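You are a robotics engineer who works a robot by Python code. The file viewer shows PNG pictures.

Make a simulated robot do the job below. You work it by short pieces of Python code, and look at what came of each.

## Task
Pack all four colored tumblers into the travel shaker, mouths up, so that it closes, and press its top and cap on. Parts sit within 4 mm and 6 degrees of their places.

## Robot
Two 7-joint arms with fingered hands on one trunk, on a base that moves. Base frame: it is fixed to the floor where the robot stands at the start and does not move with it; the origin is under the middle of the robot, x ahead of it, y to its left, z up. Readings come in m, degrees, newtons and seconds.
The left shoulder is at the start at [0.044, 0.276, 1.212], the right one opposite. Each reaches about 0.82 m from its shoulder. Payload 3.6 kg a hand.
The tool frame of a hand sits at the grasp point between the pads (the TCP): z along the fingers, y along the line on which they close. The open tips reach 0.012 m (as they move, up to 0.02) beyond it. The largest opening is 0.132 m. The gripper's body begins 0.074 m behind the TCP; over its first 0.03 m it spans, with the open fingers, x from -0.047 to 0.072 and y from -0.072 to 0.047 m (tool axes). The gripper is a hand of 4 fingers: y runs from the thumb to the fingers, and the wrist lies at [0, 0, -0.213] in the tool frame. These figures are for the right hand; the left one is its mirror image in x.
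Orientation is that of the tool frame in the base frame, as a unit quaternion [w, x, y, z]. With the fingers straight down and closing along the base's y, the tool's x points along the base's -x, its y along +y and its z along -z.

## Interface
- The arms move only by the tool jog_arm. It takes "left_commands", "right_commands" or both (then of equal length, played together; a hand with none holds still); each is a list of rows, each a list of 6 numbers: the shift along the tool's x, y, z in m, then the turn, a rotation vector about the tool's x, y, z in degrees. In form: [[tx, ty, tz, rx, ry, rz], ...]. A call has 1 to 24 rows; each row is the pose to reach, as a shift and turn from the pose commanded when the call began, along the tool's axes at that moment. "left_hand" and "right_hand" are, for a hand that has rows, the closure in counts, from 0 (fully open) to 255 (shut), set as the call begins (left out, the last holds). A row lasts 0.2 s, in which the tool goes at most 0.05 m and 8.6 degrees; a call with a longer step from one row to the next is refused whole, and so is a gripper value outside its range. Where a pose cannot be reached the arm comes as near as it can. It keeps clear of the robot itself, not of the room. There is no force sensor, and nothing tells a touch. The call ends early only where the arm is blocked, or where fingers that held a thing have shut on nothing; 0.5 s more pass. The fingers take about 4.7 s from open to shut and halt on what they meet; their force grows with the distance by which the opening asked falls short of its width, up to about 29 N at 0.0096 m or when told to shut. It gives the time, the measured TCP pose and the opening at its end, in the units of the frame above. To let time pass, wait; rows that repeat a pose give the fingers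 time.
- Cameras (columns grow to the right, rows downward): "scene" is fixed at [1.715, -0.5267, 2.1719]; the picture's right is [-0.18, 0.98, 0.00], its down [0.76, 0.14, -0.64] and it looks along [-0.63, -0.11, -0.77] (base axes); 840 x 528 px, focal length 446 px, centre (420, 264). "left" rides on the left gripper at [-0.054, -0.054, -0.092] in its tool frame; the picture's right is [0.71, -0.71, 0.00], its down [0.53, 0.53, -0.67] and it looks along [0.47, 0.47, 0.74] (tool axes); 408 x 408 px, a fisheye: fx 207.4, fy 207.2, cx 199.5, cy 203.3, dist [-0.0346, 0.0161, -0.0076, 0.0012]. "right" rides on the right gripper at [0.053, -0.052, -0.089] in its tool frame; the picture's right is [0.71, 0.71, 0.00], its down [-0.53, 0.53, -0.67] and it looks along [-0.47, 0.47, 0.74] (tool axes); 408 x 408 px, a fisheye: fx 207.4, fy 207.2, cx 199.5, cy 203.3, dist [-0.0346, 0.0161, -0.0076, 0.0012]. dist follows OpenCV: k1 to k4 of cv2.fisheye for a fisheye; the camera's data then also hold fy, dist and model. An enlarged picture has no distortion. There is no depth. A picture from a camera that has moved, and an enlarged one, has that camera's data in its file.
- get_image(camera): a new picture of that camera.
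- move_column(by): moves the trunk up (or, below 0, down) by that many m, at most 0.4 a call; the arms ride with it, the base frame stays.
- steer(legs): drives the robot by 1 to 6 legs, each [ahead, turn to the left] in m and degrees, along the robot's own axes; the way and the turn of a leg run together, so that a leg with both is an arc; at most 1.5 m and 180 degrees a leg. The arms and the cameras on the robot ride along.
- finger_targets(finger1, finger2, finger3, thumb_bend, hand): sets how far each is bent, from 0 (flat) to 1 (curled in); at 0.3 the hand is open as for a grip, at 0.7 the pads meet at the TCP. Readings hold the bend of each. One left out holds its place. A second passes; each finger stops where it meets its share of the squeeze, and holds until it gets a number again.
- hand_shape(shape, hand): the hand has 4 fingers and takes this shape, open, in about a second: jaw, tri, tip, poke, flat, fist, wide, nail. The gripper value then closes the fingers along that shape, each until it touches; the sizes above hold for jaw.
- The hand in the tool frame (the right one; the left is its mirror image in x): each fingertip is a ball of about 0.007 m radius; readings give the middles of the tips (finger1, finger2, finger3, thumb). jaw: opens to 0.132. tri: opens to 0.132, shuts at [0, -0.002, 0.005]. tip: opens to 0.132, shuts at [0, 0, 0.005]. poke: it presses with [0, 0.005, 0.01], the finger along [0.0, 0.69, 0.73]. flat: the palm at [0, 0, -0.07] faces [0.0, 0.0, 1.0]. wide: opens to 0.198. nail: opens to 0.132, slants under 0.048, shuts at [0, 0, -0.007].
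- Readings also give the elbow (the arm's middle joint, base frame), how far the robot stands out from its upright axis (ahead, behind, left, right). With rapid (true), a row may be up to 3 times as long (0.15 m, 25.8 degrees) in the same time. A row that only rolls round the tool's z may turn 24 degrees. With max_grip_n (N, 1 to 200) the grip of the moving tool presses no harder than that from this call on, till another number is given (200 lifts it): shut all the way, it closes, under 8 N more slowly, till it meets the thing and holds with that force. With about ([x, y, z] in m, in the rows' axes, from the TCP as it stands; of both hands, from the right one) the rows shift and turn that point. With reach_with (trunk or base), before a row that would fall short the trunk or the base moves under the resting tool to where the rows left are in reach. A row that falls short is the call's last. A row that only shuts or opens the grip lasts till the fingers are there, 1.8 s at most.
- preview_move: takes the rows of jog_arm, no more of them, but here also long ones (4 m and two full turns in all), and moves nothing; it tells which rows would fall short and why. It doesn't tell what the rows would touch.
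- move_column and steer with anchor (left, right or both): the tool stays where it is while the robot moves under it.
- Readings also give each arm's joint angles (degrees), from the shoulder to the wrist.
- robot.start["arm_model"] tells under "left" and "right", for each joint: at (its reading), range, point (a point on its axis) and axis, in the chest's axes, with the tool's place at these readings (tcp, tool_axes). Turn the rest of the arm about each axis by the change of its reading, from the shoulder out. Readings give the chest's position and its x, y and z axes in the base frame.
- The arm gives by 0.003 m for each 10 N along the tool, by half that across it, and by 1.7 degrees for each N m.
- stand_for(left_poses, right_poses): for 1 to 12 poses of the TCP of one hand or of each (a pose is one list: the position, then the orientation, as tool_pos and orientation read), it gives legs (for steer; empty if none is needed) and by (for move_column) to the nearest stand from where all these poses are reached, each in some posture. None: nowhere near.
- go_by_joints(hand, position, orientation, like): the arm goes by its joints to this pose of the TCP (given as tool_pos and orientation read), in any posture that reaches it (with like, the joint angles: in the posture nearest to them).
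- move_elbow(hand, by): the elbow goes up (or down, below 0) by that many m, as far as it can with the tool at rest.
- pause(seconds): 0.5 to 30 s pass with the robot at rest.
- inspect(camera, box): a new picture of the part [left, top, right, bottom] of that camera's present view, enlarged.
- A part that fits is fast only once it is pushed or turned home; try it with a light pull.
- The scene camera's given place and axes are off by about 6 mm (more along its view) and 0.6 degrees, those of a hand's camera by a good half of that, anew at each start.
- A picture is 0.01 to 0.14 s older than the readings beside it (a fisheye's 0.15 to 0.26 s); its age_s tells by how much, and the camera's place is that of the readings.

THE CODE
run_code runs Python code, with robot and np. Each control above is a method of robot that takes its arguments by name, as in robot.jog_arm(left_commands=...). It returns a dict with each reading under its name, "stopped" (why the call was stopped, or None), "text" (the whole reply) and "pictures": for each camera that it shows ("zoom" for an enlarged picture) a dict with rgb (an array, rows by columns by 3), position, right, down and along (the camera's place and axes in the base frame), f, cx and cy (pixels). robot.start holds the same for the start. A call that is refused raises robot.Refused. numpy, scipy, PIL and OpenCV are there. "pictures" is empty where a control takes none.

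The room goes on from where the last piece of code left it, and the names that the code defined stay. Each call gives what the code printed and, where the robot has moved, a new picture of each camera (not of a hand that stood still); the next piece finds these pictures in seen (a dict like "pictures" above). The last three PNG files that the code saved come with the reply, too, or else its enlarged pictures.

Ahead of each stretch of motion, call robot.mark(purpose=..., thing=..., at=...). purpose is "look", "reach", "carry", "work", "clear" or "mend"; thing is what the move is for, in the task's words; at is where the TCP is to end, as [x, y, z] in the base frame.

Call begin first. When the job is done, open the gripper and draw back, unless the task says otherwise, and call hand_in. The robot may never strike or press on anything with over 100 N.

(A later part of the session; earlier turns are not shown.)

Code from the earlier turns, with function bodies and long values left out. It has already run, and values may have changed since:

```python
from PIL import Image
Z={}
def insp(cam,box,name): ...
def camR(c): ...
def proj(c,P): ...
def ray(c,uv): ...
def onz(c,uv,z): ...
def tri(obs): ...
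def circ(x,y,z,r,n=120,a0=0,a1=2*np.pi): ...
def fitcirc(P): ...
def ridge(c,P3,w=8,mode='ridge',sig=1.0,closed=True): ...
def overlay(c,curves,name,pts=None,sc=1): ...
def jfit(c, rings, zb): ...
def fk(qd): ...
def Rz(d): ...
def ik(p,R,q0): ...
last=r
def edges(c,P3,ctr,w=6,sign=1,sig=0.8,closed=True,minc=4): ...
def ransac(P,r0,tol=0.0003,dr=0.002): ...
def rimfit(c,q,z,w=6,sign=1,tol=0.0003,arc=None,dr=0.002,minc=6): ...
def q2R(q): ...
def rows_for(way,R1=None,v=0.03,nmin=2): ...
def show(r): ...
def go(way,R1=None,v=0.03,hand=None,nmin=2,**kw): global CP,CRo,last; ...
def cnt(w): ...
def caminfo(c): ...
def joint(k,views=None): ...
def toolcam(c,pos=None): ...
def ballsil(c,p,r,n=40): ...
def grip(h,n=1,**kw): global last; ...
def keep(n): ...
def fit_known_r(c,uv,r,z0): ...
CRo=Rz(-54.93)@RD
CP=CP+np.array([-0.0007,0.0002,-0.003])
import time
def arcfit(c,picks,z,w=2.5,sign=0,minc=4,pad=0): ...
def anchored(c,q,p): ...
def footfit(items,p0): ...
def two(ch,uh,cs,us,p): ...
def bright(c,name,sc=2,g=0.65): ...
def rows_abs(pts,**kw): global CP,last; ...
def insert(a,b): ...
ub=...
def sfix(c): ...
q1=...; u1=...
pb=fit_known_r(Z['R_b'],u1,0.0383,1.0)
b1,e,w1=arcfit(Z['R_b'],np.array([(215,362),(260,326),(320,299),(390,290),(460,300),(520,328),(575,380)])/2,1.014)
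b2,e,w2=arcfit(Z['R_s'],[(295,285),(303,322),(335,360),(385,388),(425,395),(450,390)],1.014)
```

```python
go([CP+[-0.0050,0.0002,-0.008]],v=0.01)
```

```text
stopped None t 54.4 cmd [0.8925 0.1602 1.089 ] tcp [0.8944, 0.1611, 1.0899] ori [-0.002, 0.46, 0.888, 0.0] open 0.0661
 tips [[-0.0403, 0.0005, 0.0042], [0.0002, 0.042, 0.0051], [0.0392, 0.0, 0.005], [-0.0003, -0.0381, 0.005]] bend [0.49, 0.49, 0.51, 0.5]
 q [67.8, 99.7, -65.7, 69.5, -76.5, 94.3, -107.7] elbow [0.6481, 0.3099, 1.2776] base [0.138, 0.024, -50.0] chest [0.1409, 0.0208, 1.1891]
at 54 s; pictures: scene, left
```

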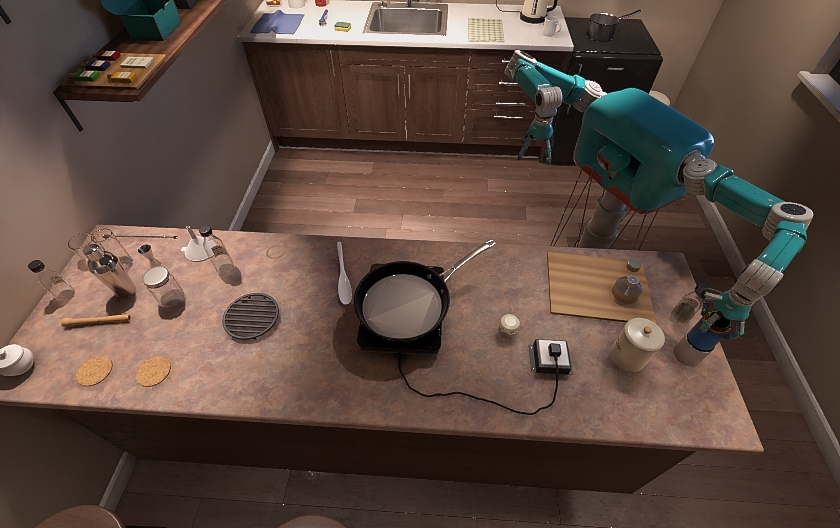

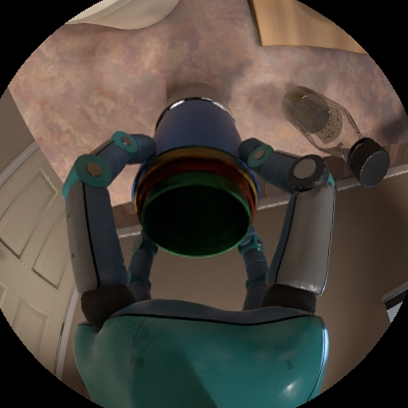

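```python
keep('S')
insp('left',[140,75,260,175],'S_b');insp('scene',[670,295,745,370],'S_s')
z=1.0
qh,e,u1=rimfit(Z['S_b'],[0.8986,0.1636,0.0381],z,w=4,sign=0,arc=(175,340));print(qh,e,len(u1));p=np.r_[qh[:2],z]
b1,e,w1=arcfit(Z['S_b'],np.array([(215,362),(260,326),(320,299),(390,290),(460,300),(520,328),(575,380)])/2,1.005);print(b1,e,len(w1))
b2,e,w2=arcfit(Z['S_s'],proj(Z['S_s'],onz(Z['R_s'],w2[::12],1.013)+[-0.005,0.0002,-0.008]),1.005,w=3,sign=-1);print(b2,e,len(w2))
qs=fitcirc(onz(Z['b2'],ub,z))[0]
d=two(Z['S_b'],w1,anchored(Z['S_s'],qs,p),w2,p)
overlay(Z['S_b'],[],'o1.png',np.vstack([u1,w1])[::3]-.5,sc=2);overlay(Z['S_s'],[],'o2.png',w2[::3]-.5)
```

```text
cam [0.8824 0.086  1.1805]  cam in cmd tool [-0.0549 -0.0509 -0.0915] in read tool [-0.0546 -0.053  -0.0906] rot err [0.1378 0.2111 0.0145]
S_b 2.80 times; it has an f, cx and cy of its own 580.5 201.9 462.2
S_s 7.04 times; it has an f, cx and cy of its own 3136.5 -1604.0 -218.2
[0.8979 0.1638 0.0385] 7.625410880135464e-05 87
[0.897  0.1625 0.0366] 3.3077514216429266e-05 100
[0.9045 0.1759 0.037 ] 4.930839135617454e-05 119
gap 0.005 hand [-0.0009 -0.0013] 0.0366 scene [-0.001  -0.0011] 0.037
at 54 s; pictures: o1.png, o2.png
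```

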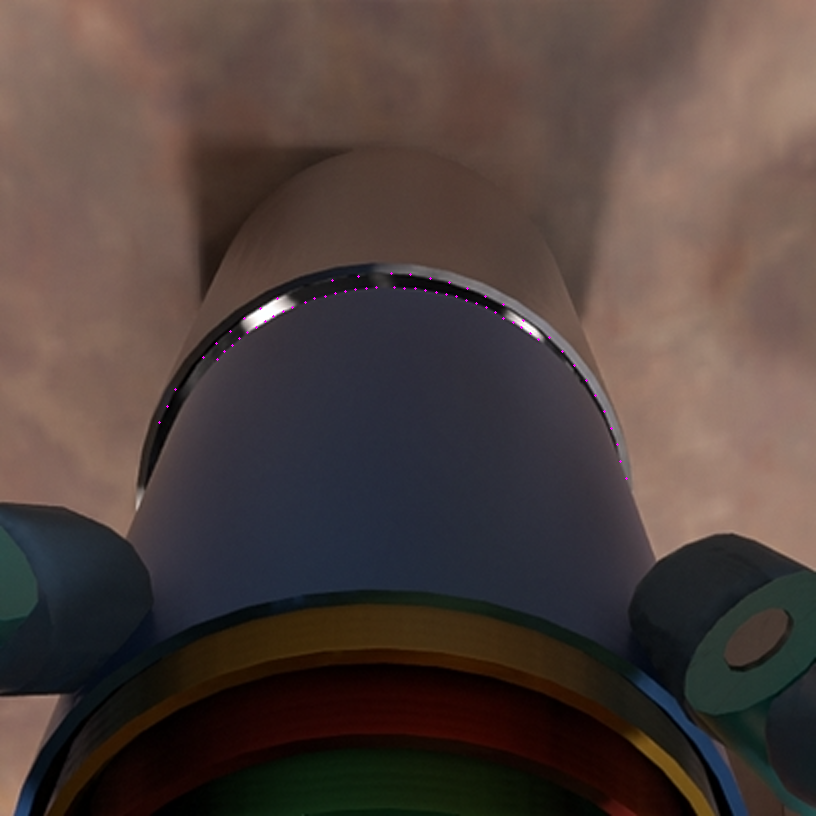

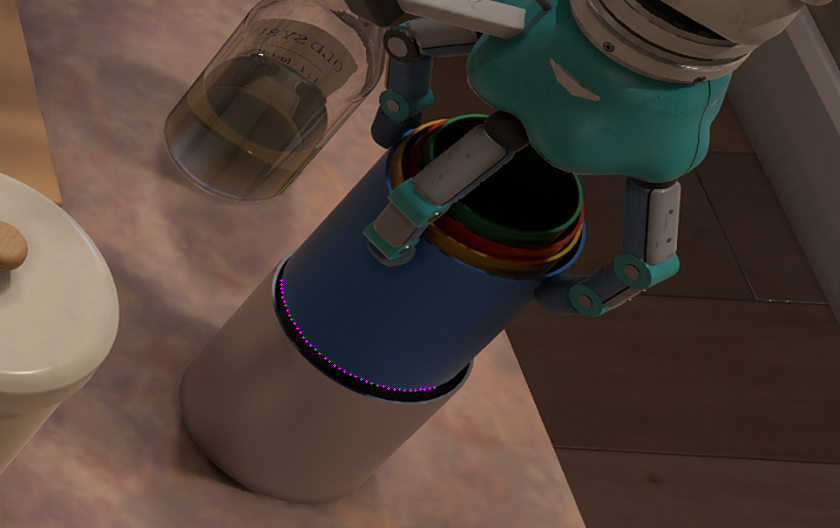

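```python
a=CP+[0.0009,0.0011,-0.001];b=CP+[0.0010,0.0011,-0.077]
insert(a,b)
time.sleep(0.4);keep('T');insp('left',[115,80,285,275],'T_g');bright(Z['T_g'],'o1.png',2,0.7);insp('scene',[665,305,735,375],'T_s');bright(Z['T_s'],'o2.png',1,0.8)
```

```text
stopped None t 57.3 cmd [0.8935 0.1613 1.012 ] tcp [0.8949, 0.1617, 1.0122] ori [-0.001, 0.46, 0.888, 0.0] open 0.066
 tips [[-0.0403, 0.0005, 0.0042], [0.0002, 0.042, 0.0051], [0.0392, 0.0, 0.005], [0.0009, -0.039, 0.0045]] bend [0.49, 0.49, 0.51, 0.5]
 q [61.1, 99.1, -72.0, 73.1, -73.3, 81.0, -107.3] elbow [0.6533, 0.3145, 1.2627] base [0.138, 0.024, -50.0] chest [0.1402, 0.02, 1.1907]
cam [0.8827 0.0869 1.1028]  cam in cmd tool [-0.0547 -0.0516 -0.0908] in read tool [-0.0542 -0.053  -0.0906] rot err [ 0.1252 -0.009   0.0583]
T_g 1.74 times; it has an f, cx and cy of its own 360.7 202.5 267.8
T_s 7.54 times; it has an f, cx and cy of its own 3360.5 -1692.0 -309.3
at 57 s; pictures: scene, left, o1.png, o2.png
```

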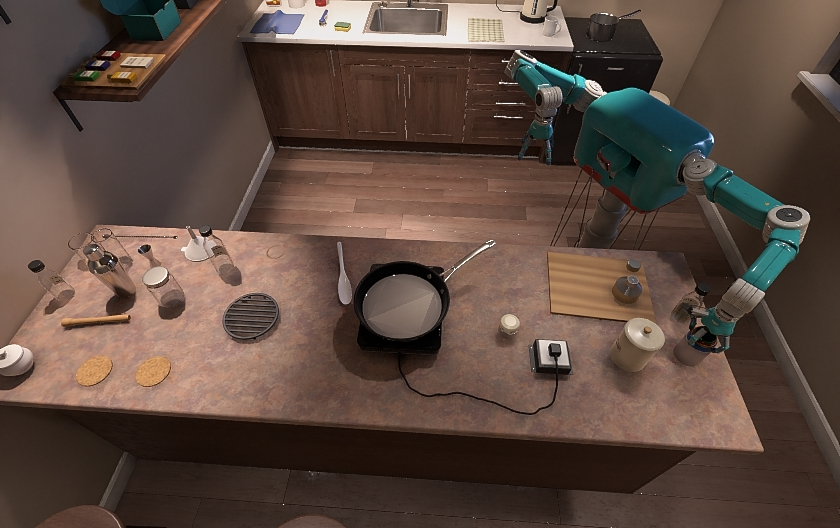

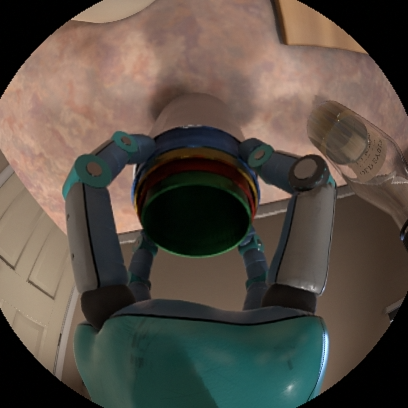

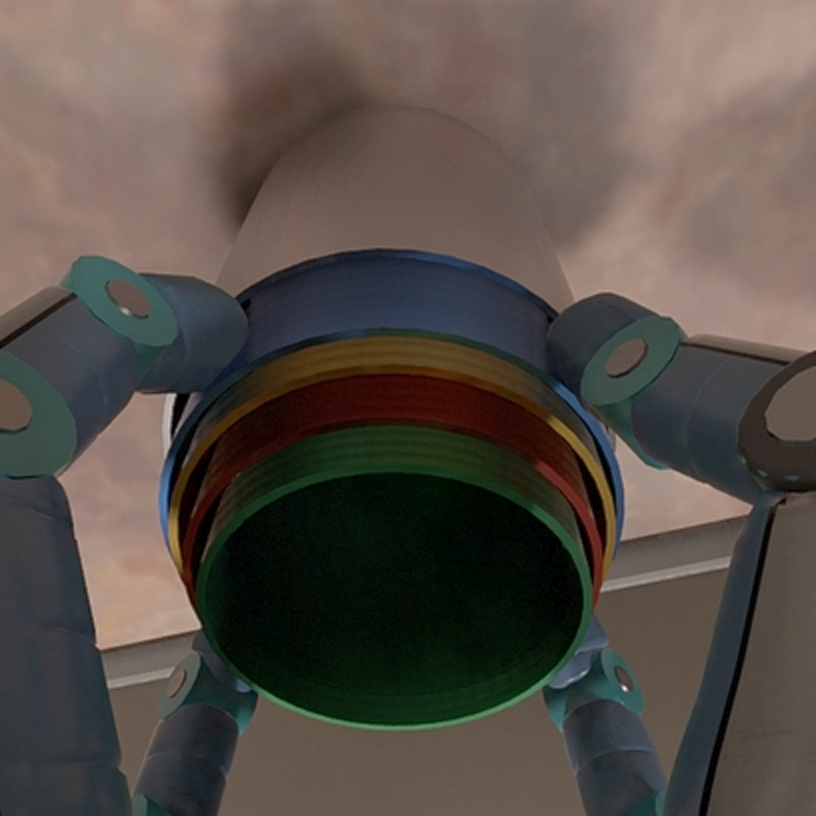

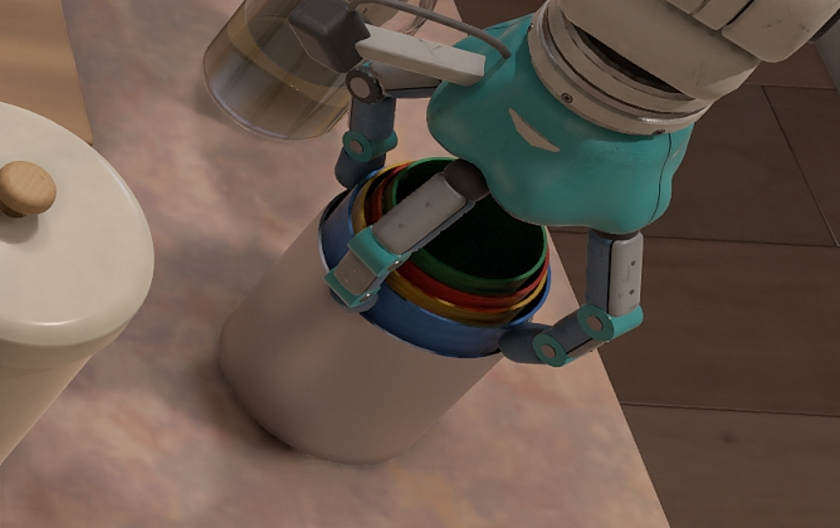

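```python
robot.mark(purpose='clear',thing='blue tumbler',at=CP.tolist())
grip(cnt(0.088))
BODYC=CP.copy()
time.sleep(0.4);keep('U');insp('left',[115,80,285,275],'U_g');bright(Z['U_g'],'o1.png',2,0.7);insp('scene',[665,305,735,375],'U_s');bright(Z['U_s'],'o2.png',1,0.8)
insp('scene',[605,254,655,308],'top_s');bright(Z['top_s'],'o3.png',1,0.8)
```

```text
stopped None t 58.7 cmd [0.8935 0.1613 1.012 ] tcp [0.8943, 0.1613, 1.0118] ori [-0.001, 0.46, 0.888, 0.0] open 0.0883
 tips [[-0.0514, 0.001, 0.005], [0.0004, 0.0508, 0.0056], [0.0502, -0.0011, 0.0052], [-0.0001, -0.0499, 0.0055]] bend [0.43, 0.43, 0.43, 0.44]
 q [61.1, 99.1, -72.0, 73.2, -73.4, 81.0, -107.2] elbow [0.6495, 0.3144, 1.2612] base [0.138, 0.024, -50.0] chest [0.1398, 0.02, 1.1906]
cam [0.8819 0.0878 1.1036]  cam in cmd tool [-0.0535 -0.0517 -0.0916] in read tool [-0.053  -0.0524 -0.0918] rot err [0.0831 0.0544 0.0078]
U_g 1.74 times; it has an f, cx and cy of its own 360.7 202.5 267.8
U_s 7.54 times; it has an f, cx and cy of its own 3360.5 -1692.0 -309.3
top_s 9.78 times; it has an f, cx and cy of its own 4356.2 -1633.3 97.8
at 59 s; pictures: scene, left, o1.png, o2.png, o3.png
```

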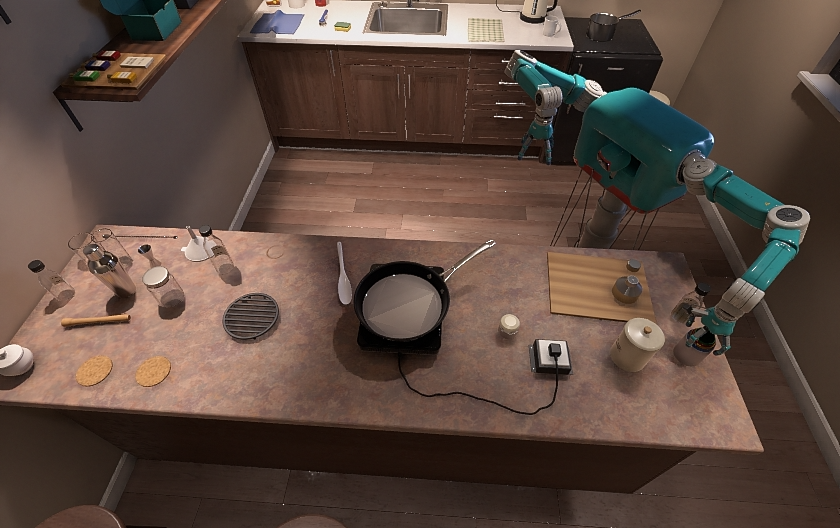

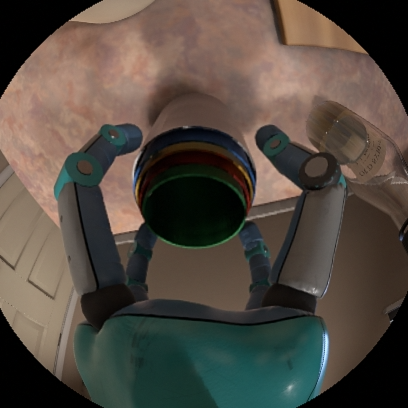

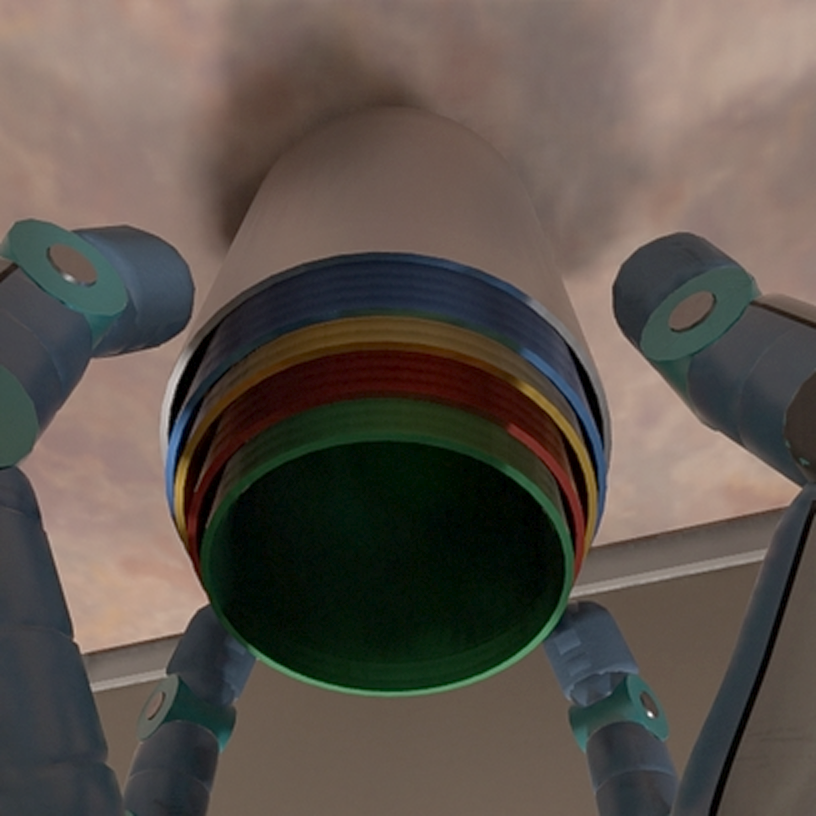

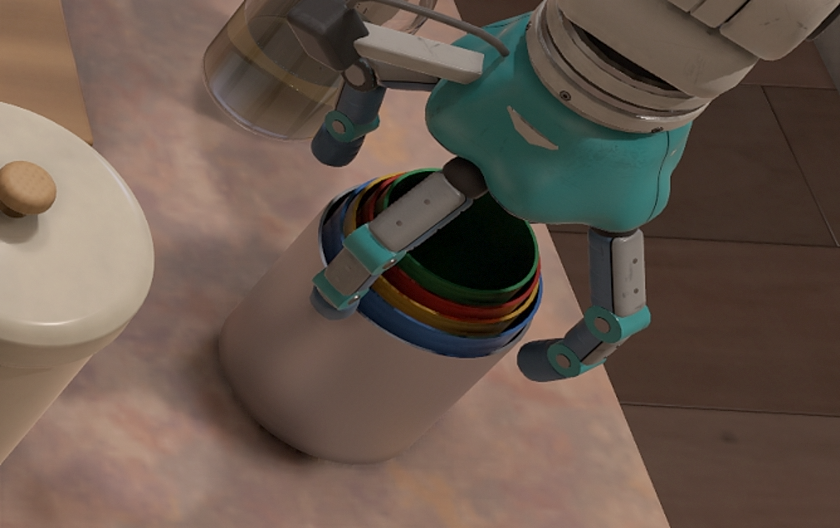

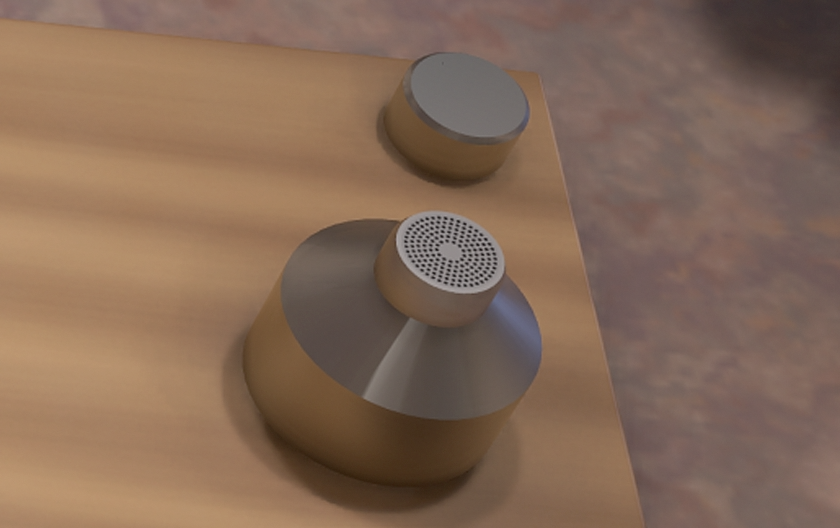

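```python
c=Z['U_g']
pb=fit_known_r(c,np.array([(160,435),(190,340),(280,276),(388,252),(495,276),(580,340),(611,440),(165,400),(606,400)])/2,0.0396,1.0);print('body rim',pb)
pl=fit_known_r(c,np.array([(165,480),(197,392),(285,329),(388,308),(490,329),(574,392),(606,480),(170,515),(601,515)])/2,0.0367,1.0);print('blue rim',pl)
pg=fit_known_r(c,np.array([(200,562),(388,432),(577,558),(390,696),(260,467),(520,467)])/2,0.0278,1.0);print('green rim',pg)
print('green before',fit_known_r(Z['T_g'],np.array([(196,597),(395,462),(594,592),(396,730),(255,502),(540,502)])/2,0.0278,1.0))
for zb in (0.905,0.91,0.915,0.92):
    print(zb,fitcirc(onz(c,np.array([(268,175),(295,142),(340,115),(388,106),(440,116),(485,145),(510,175)])/2,zb)))
c=sfix(Z['b2'])
print('scene',jfit(c,[[(202,320),(215,368),(260,422),(320,459),(385,473),(435,463)],ub],0.909))
c=sfix(Z['top_s'])
print('top',jfit(c,[[(244,355),(262,410),(330,467),(400,487),(450,481),(478,461)],[(281,293),(300,350),(365,401),(445,420),(505,409),(542,350),(370,219),(305,243)]],0.924))
for nm,pp in [('neck base',[(375,268),(385,298),(412,320),(442,327),(470,321)]),('strainer',[(397,241),(438,211),(505,262),(462,293),(420,281)])]:
    for z in np.arange(0.978,1.004,0.004): print(nm,round(z,3),fitcirc(onz(c,pp,z))[0])
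c=Z['R_body']
print('right cam',jfit(c,[np.array([(133,428),(150,402),(185,389),(215,386),(240,391)])/2,np.array([(203,551),(240,527),(300,514),(340,527),(300,554),(240,563)])/2],0.909))
bright(Z['b2'],'o1.png',1,0.4)
```

```text
body rim [0.8983 0.1644 1.    ]
blue rim [0.8984 0.1655 1.01  ]
green rim [0.8973 0.1644 1.028 ]
green before [0.8971 0.1632 1.0346]
0.905 (array([0.8989, 0.164 , 0.0387]), np.float64(3.150177332329057e-05))
0.91 (array([0.8985, 0.1621, 0.0377]), np.float64(3.073420984341796e-05))
0.915 (array([0.8981, 0.1602, 0.0367]), np.float64(2.996477600136077e-05))
0.92 (array([0.8976, 0.1583, 0.0358]), np.float64(2.9193509417796415e-05))
scene (array([0.8983, 0.1645, 0.0397, 0.999 , 0.0386]), np.float64(0.0003297475188511964))
top (array([ 0.699 , -0.0077,  0.0431,  0.9628,  0.0433]), np.float64(0.0007871798179842557))
neck base 0.978 [ 0.6956 -0.0066  0.0179]
neck base 0.982 [ 0.6989 -0.0083  0.0179]
neck base 0.986 [ 0.7023 -0.0101  0.0178]
neck base 0.99 [ 0.7057 -0.0119  0.0178]
neck base 0.994 [ 0.7091 -0.0137  0.0177]
neck base 0.998 [ 0.7125 -0.0155  0.0176]
neck base 1.002 [ 0.7159 -0.0173  0.0176]
strainer 0.978 [0.6794 0.0024 0.0179]
strainer 0.982 [0.6829 0.0005 0.0179]
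strainer 0.986 [ 0.6863 -0.0013  0.0178]
strainer 0.99 [ 0.6898 -0.0031  0.0177]
strainer 0.994 [ 0.6932 -0.0049  0.0177]
strainer 0.998 [ 0.6967 -0.0067  0.0176]
strainer 1.002 [ 0.7001 -0.0085  0.0176]
right cam (array([0.8946, 0.1459, 0.0358, 0.9985, 0.0389]), np.float64(0.0015173926528527365))
at 59 s; pictures: o1.png
```

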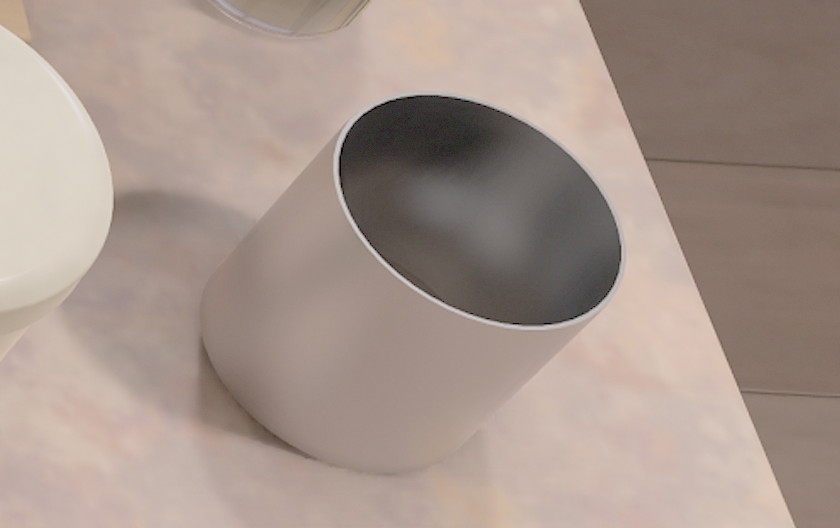

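```python
c=sfix(Z['b2']);a=(255*(c['rgb']/255.)**0.35).astype('uint8');c2=dict(c,rgb=a)
overlay(c2,[circ(0.8983,0.1645,0.918,0.0385,60)],'o1.png',sc=4)
Image.open('o1.png').crop((1280,760,1980,1360)).save('o1.png')
```

```text
at 59 s; pictures: o1.png
```

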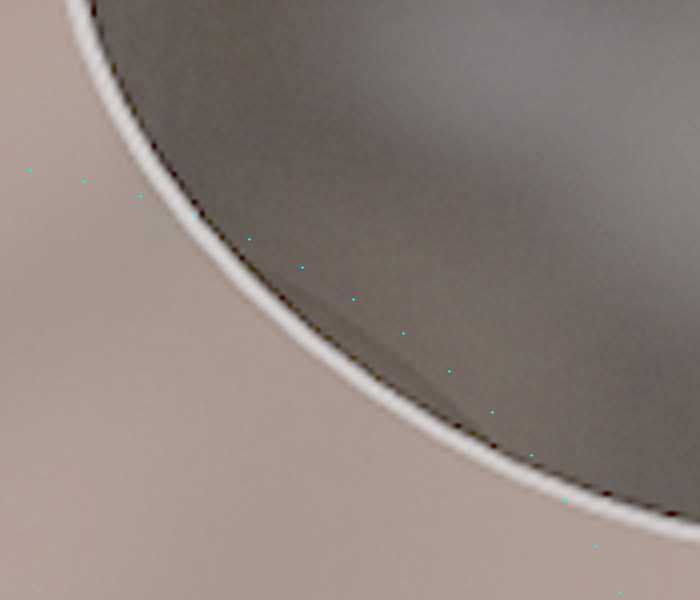

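```python
robot.mark(purpose='reach',thing='shaker top',at=[0.697,-0.0107,0.992])
go([[0.8935,0.1613,1.055],[0.883,0.145,1.085],[0.835,0.078,1.10],[0.76,0.02,1.09],[0.71,-0.005,1.058],[0.697,-0.0107,1.03]],v=0.036)
```

```text
stopped None t 61.7 cmd [ 0.697  -0.0107  1.03  ] tcp [0.698, -0.0088, 1.0315] ori [-0.001, 0.46, 0.888, 0.0] open 0.0886
 tips [[-0.0514, 0.001, 0.005], [0.0004, 0.0508, 0.0056], [0.0513, -0.0003, 0.0053], [-0.0001, -0.0499, 0.0055]] bend [0.43, 0.43, 0.43, 0.44]
 q [70.6, 92.4, -66.3, 115.6, -79.6, 85.0, -55.4] elbow [0.6656, 0.2801, 1.266] base [0.138, 0.024, -50.0] chest [0.1399, 0.0198, 1.1907]
at 62 s; pictures: scene, left
```

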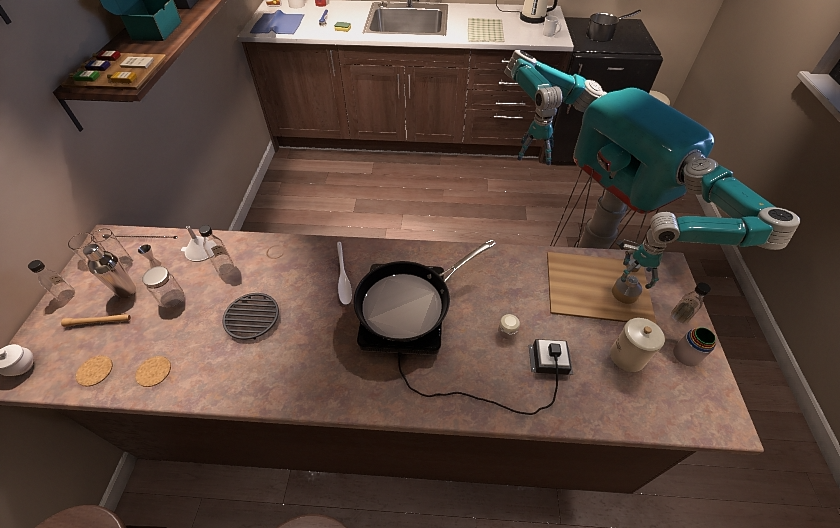

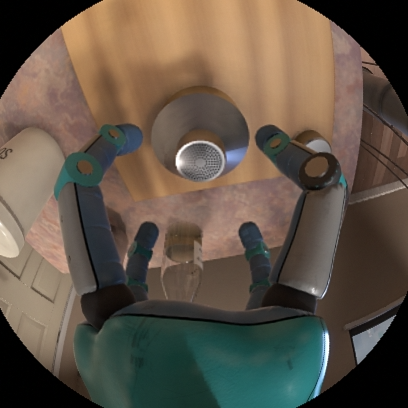

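```python
keep('V');insp('left',[135,88,265,205],'V_t');bright(Z['V_t'],'o1.png',2,0.8);insp('scene',[665,315,730,372],'V_s');bright(Z['V_s'],'o2.png',1,0.7)
```

```text
cam [ 0.686  -0.0838  1.1216]  cam in cmd tool [-0.0535 -0.051  -0.0916] in read tool [-0.0545 -0.0529 -0.0901] rot err [ 0.1281 -0.043   0.0492]
V_t 2.66 times; it has an f, cx and cy of its own 550.7 202.2 382.7
V_s 9.26 times; it has an f, cx and cy of its own 4127.0 -2150.5 -472.4
at 62 s; pictures: o1.png, o2.png
```

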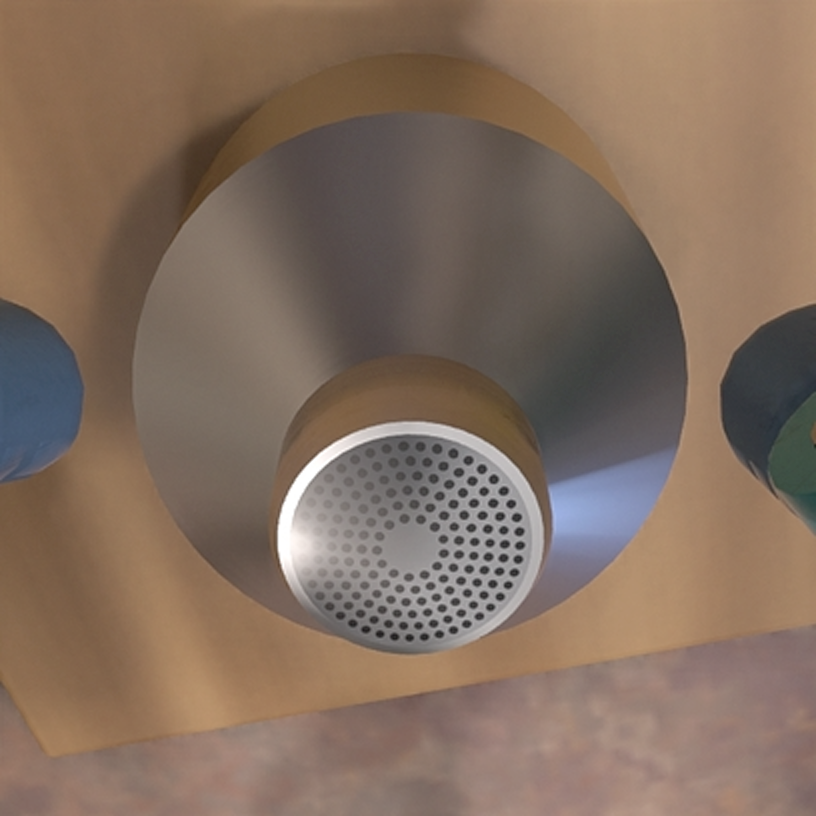

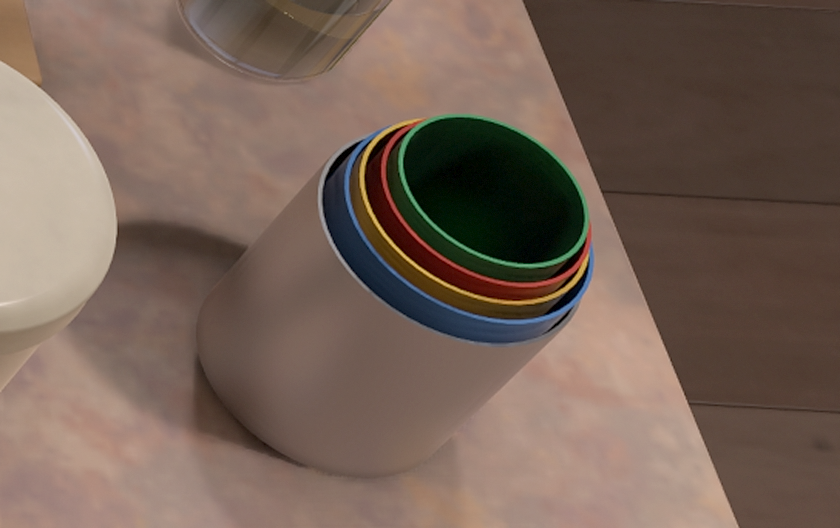

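```python
c=Z['V_t']
qa,e,ua=arcfit(c,np.array([(300,622),(180,520),(133,380),(200,205),(410,112),(620,205),(687,375),(640,520),(530,617)])/2,0.9628,w=2);print('shoulder',qa,e,len(ua))
qn,e,un=arcfit(c,np.array([(400,654),(310,612),(277,540),(330,446),(412,421),(500,452),(545,540),(510,614)])/2,1.0005,w=2);print('strainer',qn,e,len(un))
qb,e,ubs=arcfit(c,np.array([(200,180),(240,126),(320,70),(410,53),(500,70),(580,127),(620,180)])/2,0.924,w=2);print('skirt base',qb,e,len(ubs))
print('neck base',fitcirc(onz(c,np.array([(290,428),(335,377),(412,354),(490,380),(532,430)])/2,0.982)))
ct=toolcam(c)
pt=fit_known_r(ct,ua,0.0431,0.06);pn=fit_known_r(ct,un,0.0175,0.03);print(pt,pn)
c=Z['V_s']
qbs,e,uu=arcfit(c,[(340,149),(319,190),(335,247),(390,305),(440,333),(500,345)],0.999,w=2);print('body outer now',qbs,e,len(uu),'before',fitcirc(onz(Z['b2'],ub,0.999))[0])
for nm,z,pp in [('blue',1.009,[(365,139),(346,185),(375,250),(440,303),(520,322),(570,305),(593,260)]),('yellow',1.015,[(385,131),(361,175),(390,238),(450,287),(520,302),(565,288)]),('red',1.021,[(400,131),(383,170),(410,228),(460,270),(520,284),(565,272)]),('green',1.027,[(400,165),(465,115),(588,215),(520,266),(440,236),(550,152)])]:
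    print(nm,fitcirc(onz(c,pp,z)))
```

```text
shoulder [ 0.6976 -0.0114  0.0415] 3.434278296239254e-05 120
strainer [ 0.6975 -0.0124  0.0166] 2.7096595390577877e-05 113
skirt base [ 0.6975 -0.0118  0.0412] 4.7448042176045924e-05 105
neck base (array([ 0.6976, -0.0115,  0.0181]), np.float64(3.073261604680244e-05))
[ 0.0003 -0.0008  0.0735] [ 0.0003 -0.0008  0.0359]
body outer now [0.9046 0.1775 0.0386] 3.7476264609731524e-05 120 before [0.9048 0.1776 0.0386]
blue (array([0.904 , 0.1786, 0.0367]), np.float64(0.00015478484786909247))
yellow (array([0.904 , 0.1772, 0.0334]), np.float64(5.8414347705211533e-05))
red (array([0.9039, 0.1779, 0.0302]), np.float64(0.00021037960109303484))
green (array([0.9041, 0.1776, 0.0277]), np.float64(0.00012486821891959272))
at 62 s; pictures: none, as the robot has not moved
```

```python
z=0.96
items=[(Z['V_t'],ua)]
for cn,pp in [('top_s',[(370,219),(305,243),(281,293),(300,350),(365,401),(445,420),(505,409),(542,350),(525,296)]),
 ('A_bt',[(215,350),(202,325),(220,299),(255,293),(290,305),(310,330)]),
 ('B_ry',np.array([(100,380),(160,378),(240,395),(305,435),(330,480),(310,520),(260,548)])/2),
 ('Q_g',np.array([(375,805),(335,778),(322,745),(335,715)])/2)]:
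    c=Z[cn] if cn!='top_s' else sfix(Z[cn])
    if cn=='Q_g':
        u=np.vstack([pp,np.array([(520,690),(555,715),(570,745),(555,780),(515,805)])/2]);q,e=fitcirc(onz(c,u,z))
    else: q,e,u=arcfit(c,pp,z,w=2)
    print(cn,q,e,len(u));items.append((c,u))
x,e=footfit(items,[0.698,-0.009,0.96,0.042]);print(x,e)
for c,u in items: print(fitcirc(onz(c,u,x[2]))[0])
print(tri([(Z['A_ry'],(55.5,379.5)),(Z['B_ry'],(69,310.5)),(Z['V_t'],(205.7,273.5)),(sfix(Z['top_s']),(451,252))]))
```

```text
top_s [ 0.6961 -0.0064  0.0433] 5.4786740065333045e-05 114
A_bt [ 0.6993 -0.0052  0.0433] 8.085321671929407e-05 105
B_ry [ 0.7004 -0.0026  0.0435] 7.656884370586467e-05 114
Q_g [ 0.6999 -0.0071  0.0433] 0.0007800565420916505 9
[ 0.6986 -0.0087  0.9624  0.0424] 3.071753034400946
[ 0.6976 -0.0113  0.0416]
[ 0.6981 -0.0075  0.0432]
[ 0.6981 -0.0071  0.0429]
[ 0.699  -0.0065  0.0429]
[ 0.6995 -0.0111  0.0425]
(array([ 0.6981, -0.0089,  1.0001]), [0.0012680178246849312, 0.0008386958614687406, 0.0029214278396727054, 0.0014094013602090221])
at 62 s; pictures: none, as the robot has not moved
```

```python
time.sleep(0.5);keep('W');insp('left',[135,88,265,205],'W_t');c=Z['W_t']
qa,e,ua=rimfit(c,[0.6982,-0.0088,0.0428],0.9624,w=4,sign=0,arc=(110,420));print('shoulder',qa,e,len(ua))
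ct=toolcam(c);pt=fit_known_r(ct,ua,0.0429,0.06);print(pt)
overlay(c,[],'o1.png',ua-.5,sc=2)
```

```text
cam [ 0.686  -0.0838  1.1216]  cam in cmd tool [-0.0535 -0.051  -0.0916] in read tool [-0.0545 -0.0529 -0.0901] rot err [ 0.1281 -0.043   0.0492]
W_t 2.66 times; it has an f, cx and cy of its own 550.7 202.2 382.7
shoulder [ 0.6976 -0.0112  0.0416] 3.812940393532055e-05 120
[ 0.0001 -0.001   0.0727]
at 62 s; pictures: o1.png
```

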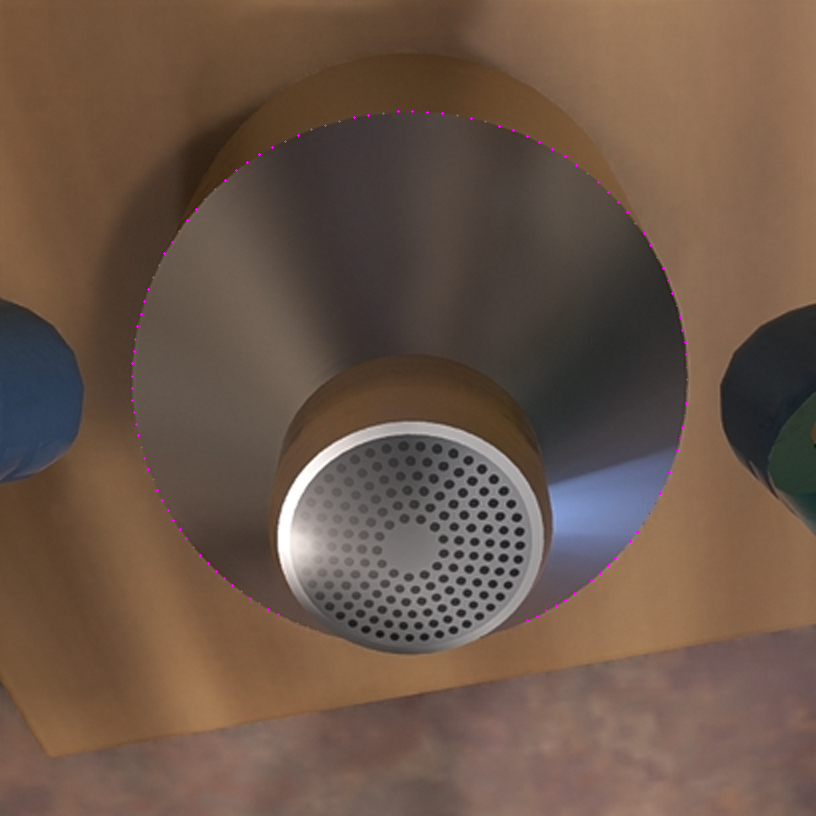

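```python
def settle(s=0.5):
    global last
    last=robot.pause(seconds=s);show(last)
settle();keep('W');insp('left',[135,88,265,205],'W_t');c=Z['W_t']
qa,e,ua=rimfit(c,[0.6982,-0.0088,0.0428],0.9624,w=6,sign=0,arc=(110,420));print('shoulder',qa,e,len(ua))
ct=toolcam(c);pt=fit_known_r(ct,ua,0.0429,0.06);print(pt)
overlay(c,[],'o1.png',ua-.5,sc=2)
```

```text
stopped None t 62.2 cmd [ 0.697  -0.0107  1.03  ] tcp [0.6982, -0.0085, 1.0317] ori [-0.001, 0.46, 0.888, 0.0] open 0.0886
 tips [[-0.0514, 0.001, 0.005], [0.0004, 0.0508, 0.0056], [0.0513, -0.0003, 0.0053], [-0.0001, -0.0499, 0.0055]] bend [0.43, 0.43, 0.43, 0.44]
 q [70.6, 92.4, -66.3, 115.5, -79.5, 85.0, -55.6] elbow [0.6642, 0.2797, 1.2679] base [0.138, 0.024, -50.0] chest [0.1398, 0.0199, 1.1907]
cam [ 0.6861 -0.0835  1.1219]  cam in cmd tool [-0.0533 -0.0508 -0.0919] in read tool [-0.0544 -0.053  -0.0902] rot err [ 0.1074 -0.0191  0.0196]
W_t 2.66 times; it has an f, cx and cy of its own 550.7 202.2 382.7
shoulder [ 0.699  -0.0079  0.0427] 3.489523080455262e-05 120
[0.0005 0.0004 0.0686]
at 62 s; pictures: scene, o1.png
```

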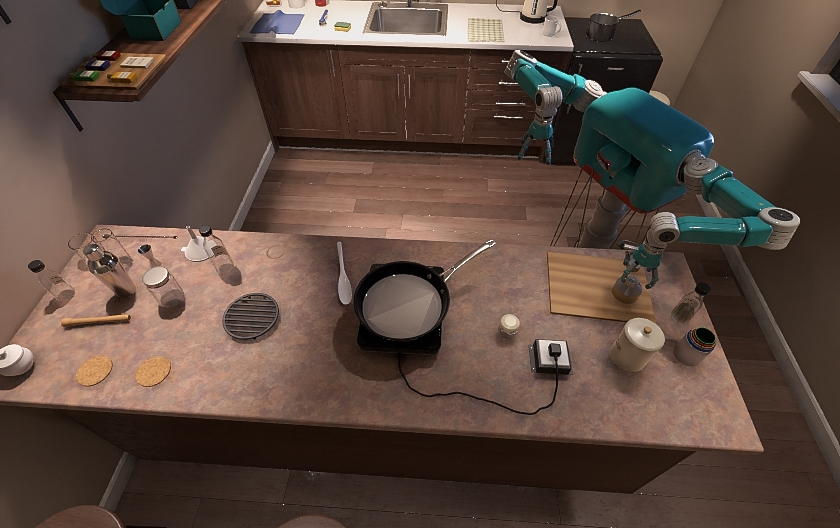

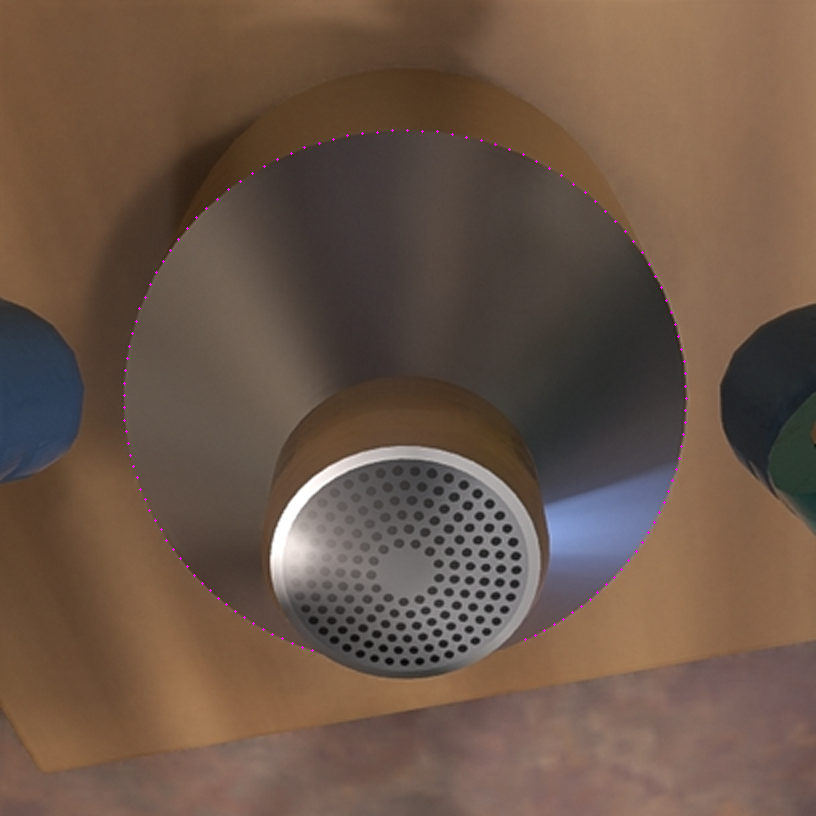

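```python
tgt=CP+CRo@np.array([-0.0005,-0.0012,0.037])
go([tgt],v=0.009,hand=cnt(0.052))
grip(255,max_grip_n=25)
settle();keep('X');insp('left',[125,85,275,240],'X_t');bright(Z['X_t'],'o1.png',2,0.8);insp('scene',[600,254,665,312],'X_s');bright(Z['X_s'],'o2.png',1,0.8)
```

```text
stopped None t 63.8 cmd [ 0.6963 -0.0118  0.993 ] tcp [0.6961, -0.0126, 0.9942] ori [-0.001, 0.46, 0.888, 0.001] open 0.0515
 tips [[-0.0321, 0.0, 0.0054], [0.0002, 0.0328, 0.0054], [0.0324, 0.0001, 0.0041], [0.0002, -0.0326, 0.0046]] bend [0.54, 0.54, 0.54, 0.54]
 q [66.8, 90.6, -68.0, 116.0, -83.5, 80.6, -54.4] elbow [0.6691, 0.2733, 1.2531] base [0.138, 0.024, -50.0] chest [0.1398, 0.02, 1.1907]
stopped None t 65.3 cmd [ 0.6963 -0.0118  0.993 ] tcp [0.6962, -0.0126, 0.9941] ori [-0.001, 0.46, 0.888, 0.0] open 0.0327
 tips [[-0.0225, -0.0005, 0.0049], [0.0003, 0.0231, 0.0055], [0.0232, -0.0003, 0.0056], [0.0004, -0.0207, 0.0049]] bend [0.61, 0.6, 0.6, 0.61]
 q [66.8, 90.6, -68.0, 116.0, -83.5, 80.6, -54.4] elbow [0.6691, 0.2733, 1.2531] base [0.138, 0.024, -50.0] chest [0.1398, 0.0199, 1.1907]
stopped None t 65.8 cmd [ 0.6963 -0.0118  0.993 ] tcp [0.6963, -0.0126, 0.9941] ori [-0.001, 0.46, 0.888, 0.0] open 0.0326
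 tips [[-0.0225, -0.0005, 0.0049], [0.0003, 0.0231, 0.0055], [0.0232, -0.0003, 0.0056], [0.0004, -0.0207, 0.0049]] bend [0.61, 0.6, 0.6, 0.61]
 q [66.8, 90.6, -68.0, 116.0, -83.5, 80.6, -54.4] elbow [0.6691, 0.2733, 1.2531] base [0.138, 0.024, -50.0] chest [0.1399, 0.0199, 1.1907]
cam [ 0.6841 -0.0857  1.0847]  cam in cmd tool [-0.0535 -0.0525 -0.0917] in read tool [-0.0528 -0.052  -0.0906] rot err [0.1154 0.0244 0.0394]
X_t 2.24 times; it has an f, cx and cy of its own 464.1 202.3 320.2
X_s 9.10 times; it has an f, cx and cy of its own 4055.8 -1514.5 91.0
at 66 s; pictures: scene, left, o1.png, o2.png
```

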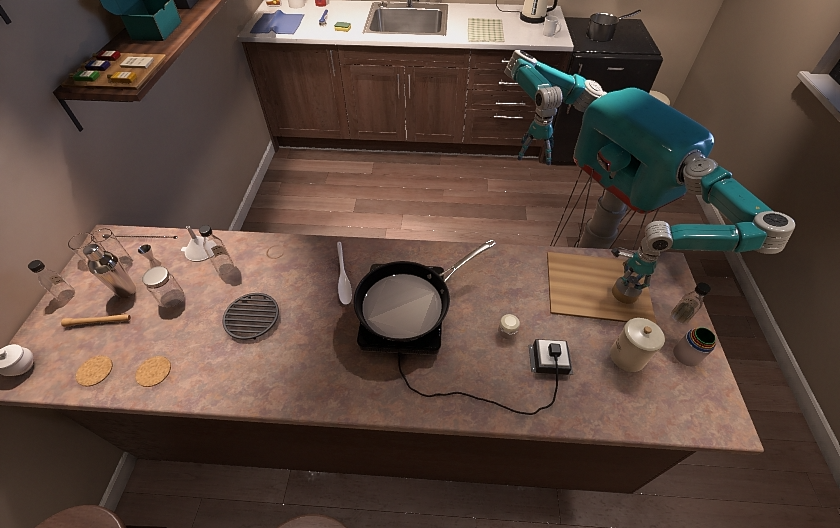

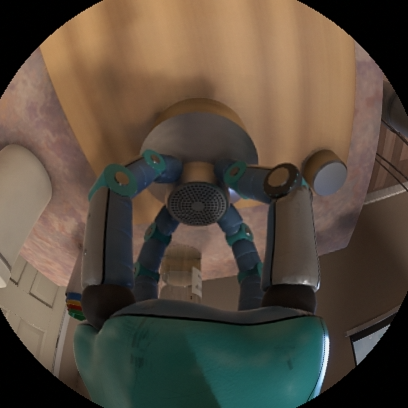

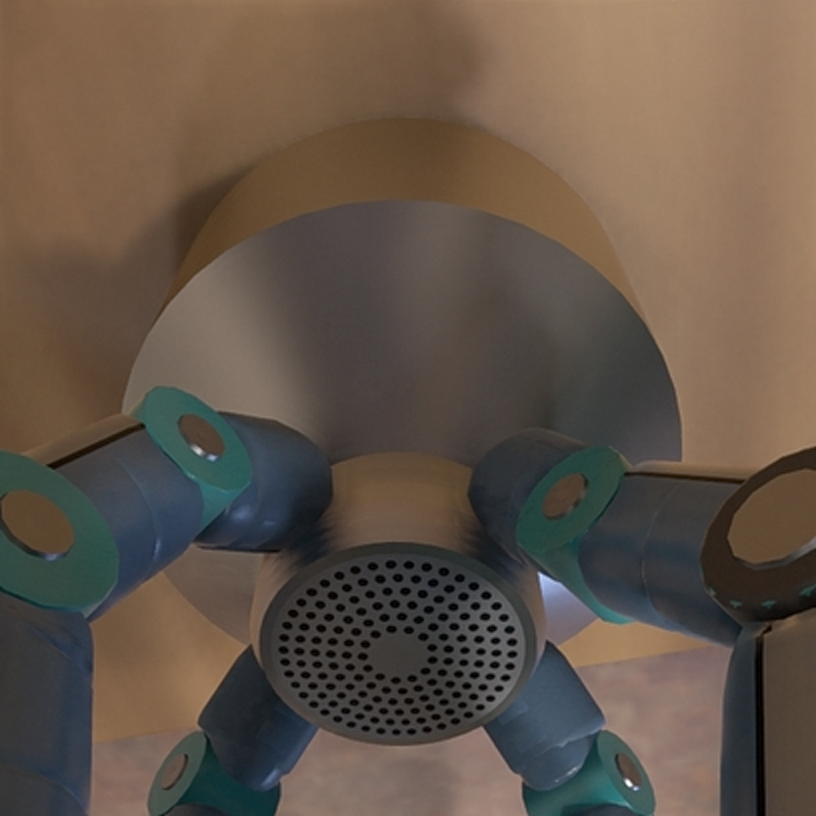

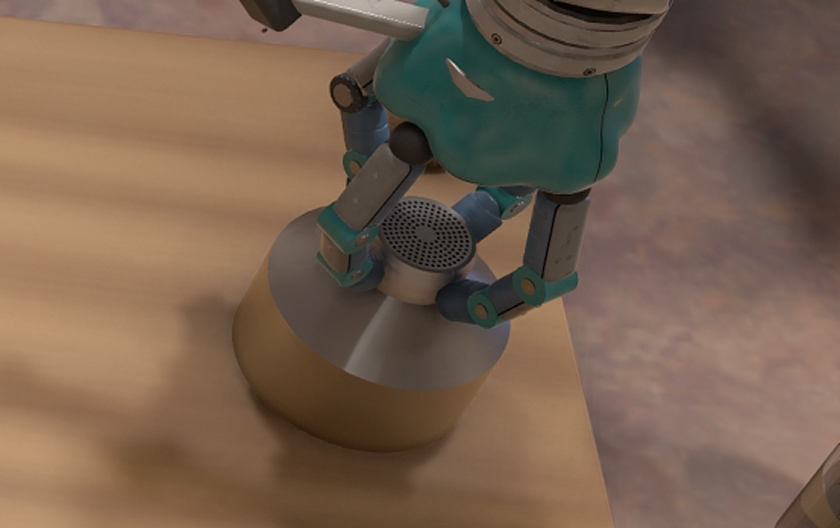

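```python
ct=toolcam(Z['X_t'])
qa,e,ua=arcfit(ct,np.array([(124,410),(170,300),(270,227),(400,200),(530,228),(635,315),(682,440)])/2,0.031,w=2);ptop=fit_known_r(ct,ua,0.0429,0.03);print('shoulder',ptop)
qn,e,un=arcfit(ct,np.array([(300,716),(259,645),(310,565),(400,542),(490,570),(536,650),(490,720),(400,745)])/2,-0.006,w=2);print('strainer',fitcirc(onz(ct,un,ptop[2]-0.0377))[0])
qb,e,ubs=arcfit(ct,np.array([(185,255),(230,188),(310,135),(402,118),(500,138),(575,193),(620,262)])/2,0.07,w=2,minc=2);print('base',fitcirc(onz(ct,ubs,ptop[2]+0.0388))[0])
print('body in tool at release',fit_known_r(toolcam(Z['U_g']),np.array([(160,435),(190,340),(280,276),(388,252),(495,276),(580,340),(611,440),(165,400),(606,400)])/2,0.0396,0.01))
insp('left',[295,143,355,203],'X_cap');bright(Z['X_cap'],'o3.png',2,0.8)
robot.mark(purpose='carry',thing='shaker top',at=[0.894,0.162,1.062])
go([[0.6963,-0.0118,1.03],[0.71,-0.005,1.075],[0.76,0.02,1.112],[0.835,0.078,1.122],[0.884,0.146,1.12],[0.894,0.162,1.108],[0.894,0.162,1.091]],v=0.03)
settle();keep('Y');insp('left',[125,75,275,240],'Y_t');bright(Z['Y_t'],'o1.png',2,0.8);insp('scene',[665,300,740,375],'Y_s');bright(Z['Y_s'],'o2.png',1,0.8)
```

```text
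shoulder [0.0017 0.0028 0.031 ]
strainer [0.0011 0.0024 0.0172]
base [0.0011 0.0016 0.0422]
body in tool at release [-0.0009  0.0039  0.012 ]
X_cap 3.96 times; it has an f, cx and cy of its own 820.3 -410.3 363.0
stopped None t 69.7 cmd [0.894 0.162 1.091] tcp [0.8938, 0.1635, 1.0918] ori [-0.002, 0.461, 0.887, 0.001] open 0.0326
 tips [[-0.0225, -0.0005, 0.0049], [0.0003, 0.0231, 0.0055], [0.0231, 0.0005, 0.004], [0.0004, -0.0207, 0.0049]] bend [0.61, 0.6, 0.61, 0.61]
 q [68.2, 100.0, -66.4, 69.4, -76.3, 94.2, -108.1] elbow [0.6459, 0.3099, 1.2787] base [0.138, 0.024, -50.0] chest [0.1395, 0.0214, 1.1881]
stopped None t 70.2 cmd [0.894 0.162 1.091] tcp [0.8938, 0.1635, 1.0921] ori [-0.001, 0.46, 0.888, 0.001] open 0.0326
 tips [[-0.0225, -0.0005, 0.0049], [0.0003, 0.0231, 0.0055], [0.0231, 0.0005, 0.004], [0.0004, -0.0207, 0.0049]] bend [0.61, 0.6, 0.61, 0.61]
 q [68.3, 100.0, -66.4, 69.4, -76.3, 94.2, -108.1] elbow [0.6459, 0.3099, 1.2787] base [0.138, 0.024, -50.0] chest [0.1395, 0.0214, 1.1881]
cam [0.8819 0.087  1.1824]  cam in cmd tool [-0.0544 -0.053  -0.0914] in read tool [-0.0558 -0.0537 -0.0903] rot err [ 0.196   0.0399 -0.0383]
Y_t 2.05 times; it has an f, cx and cy of its own 425.6 202.3 327.5
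Y_s 7.04 times; it has an f, cx and cy of its own 3136.5 -1568.8 -253.4
at 70 s; pictures: scene, left, o3.png, o1.png, o2.png
```

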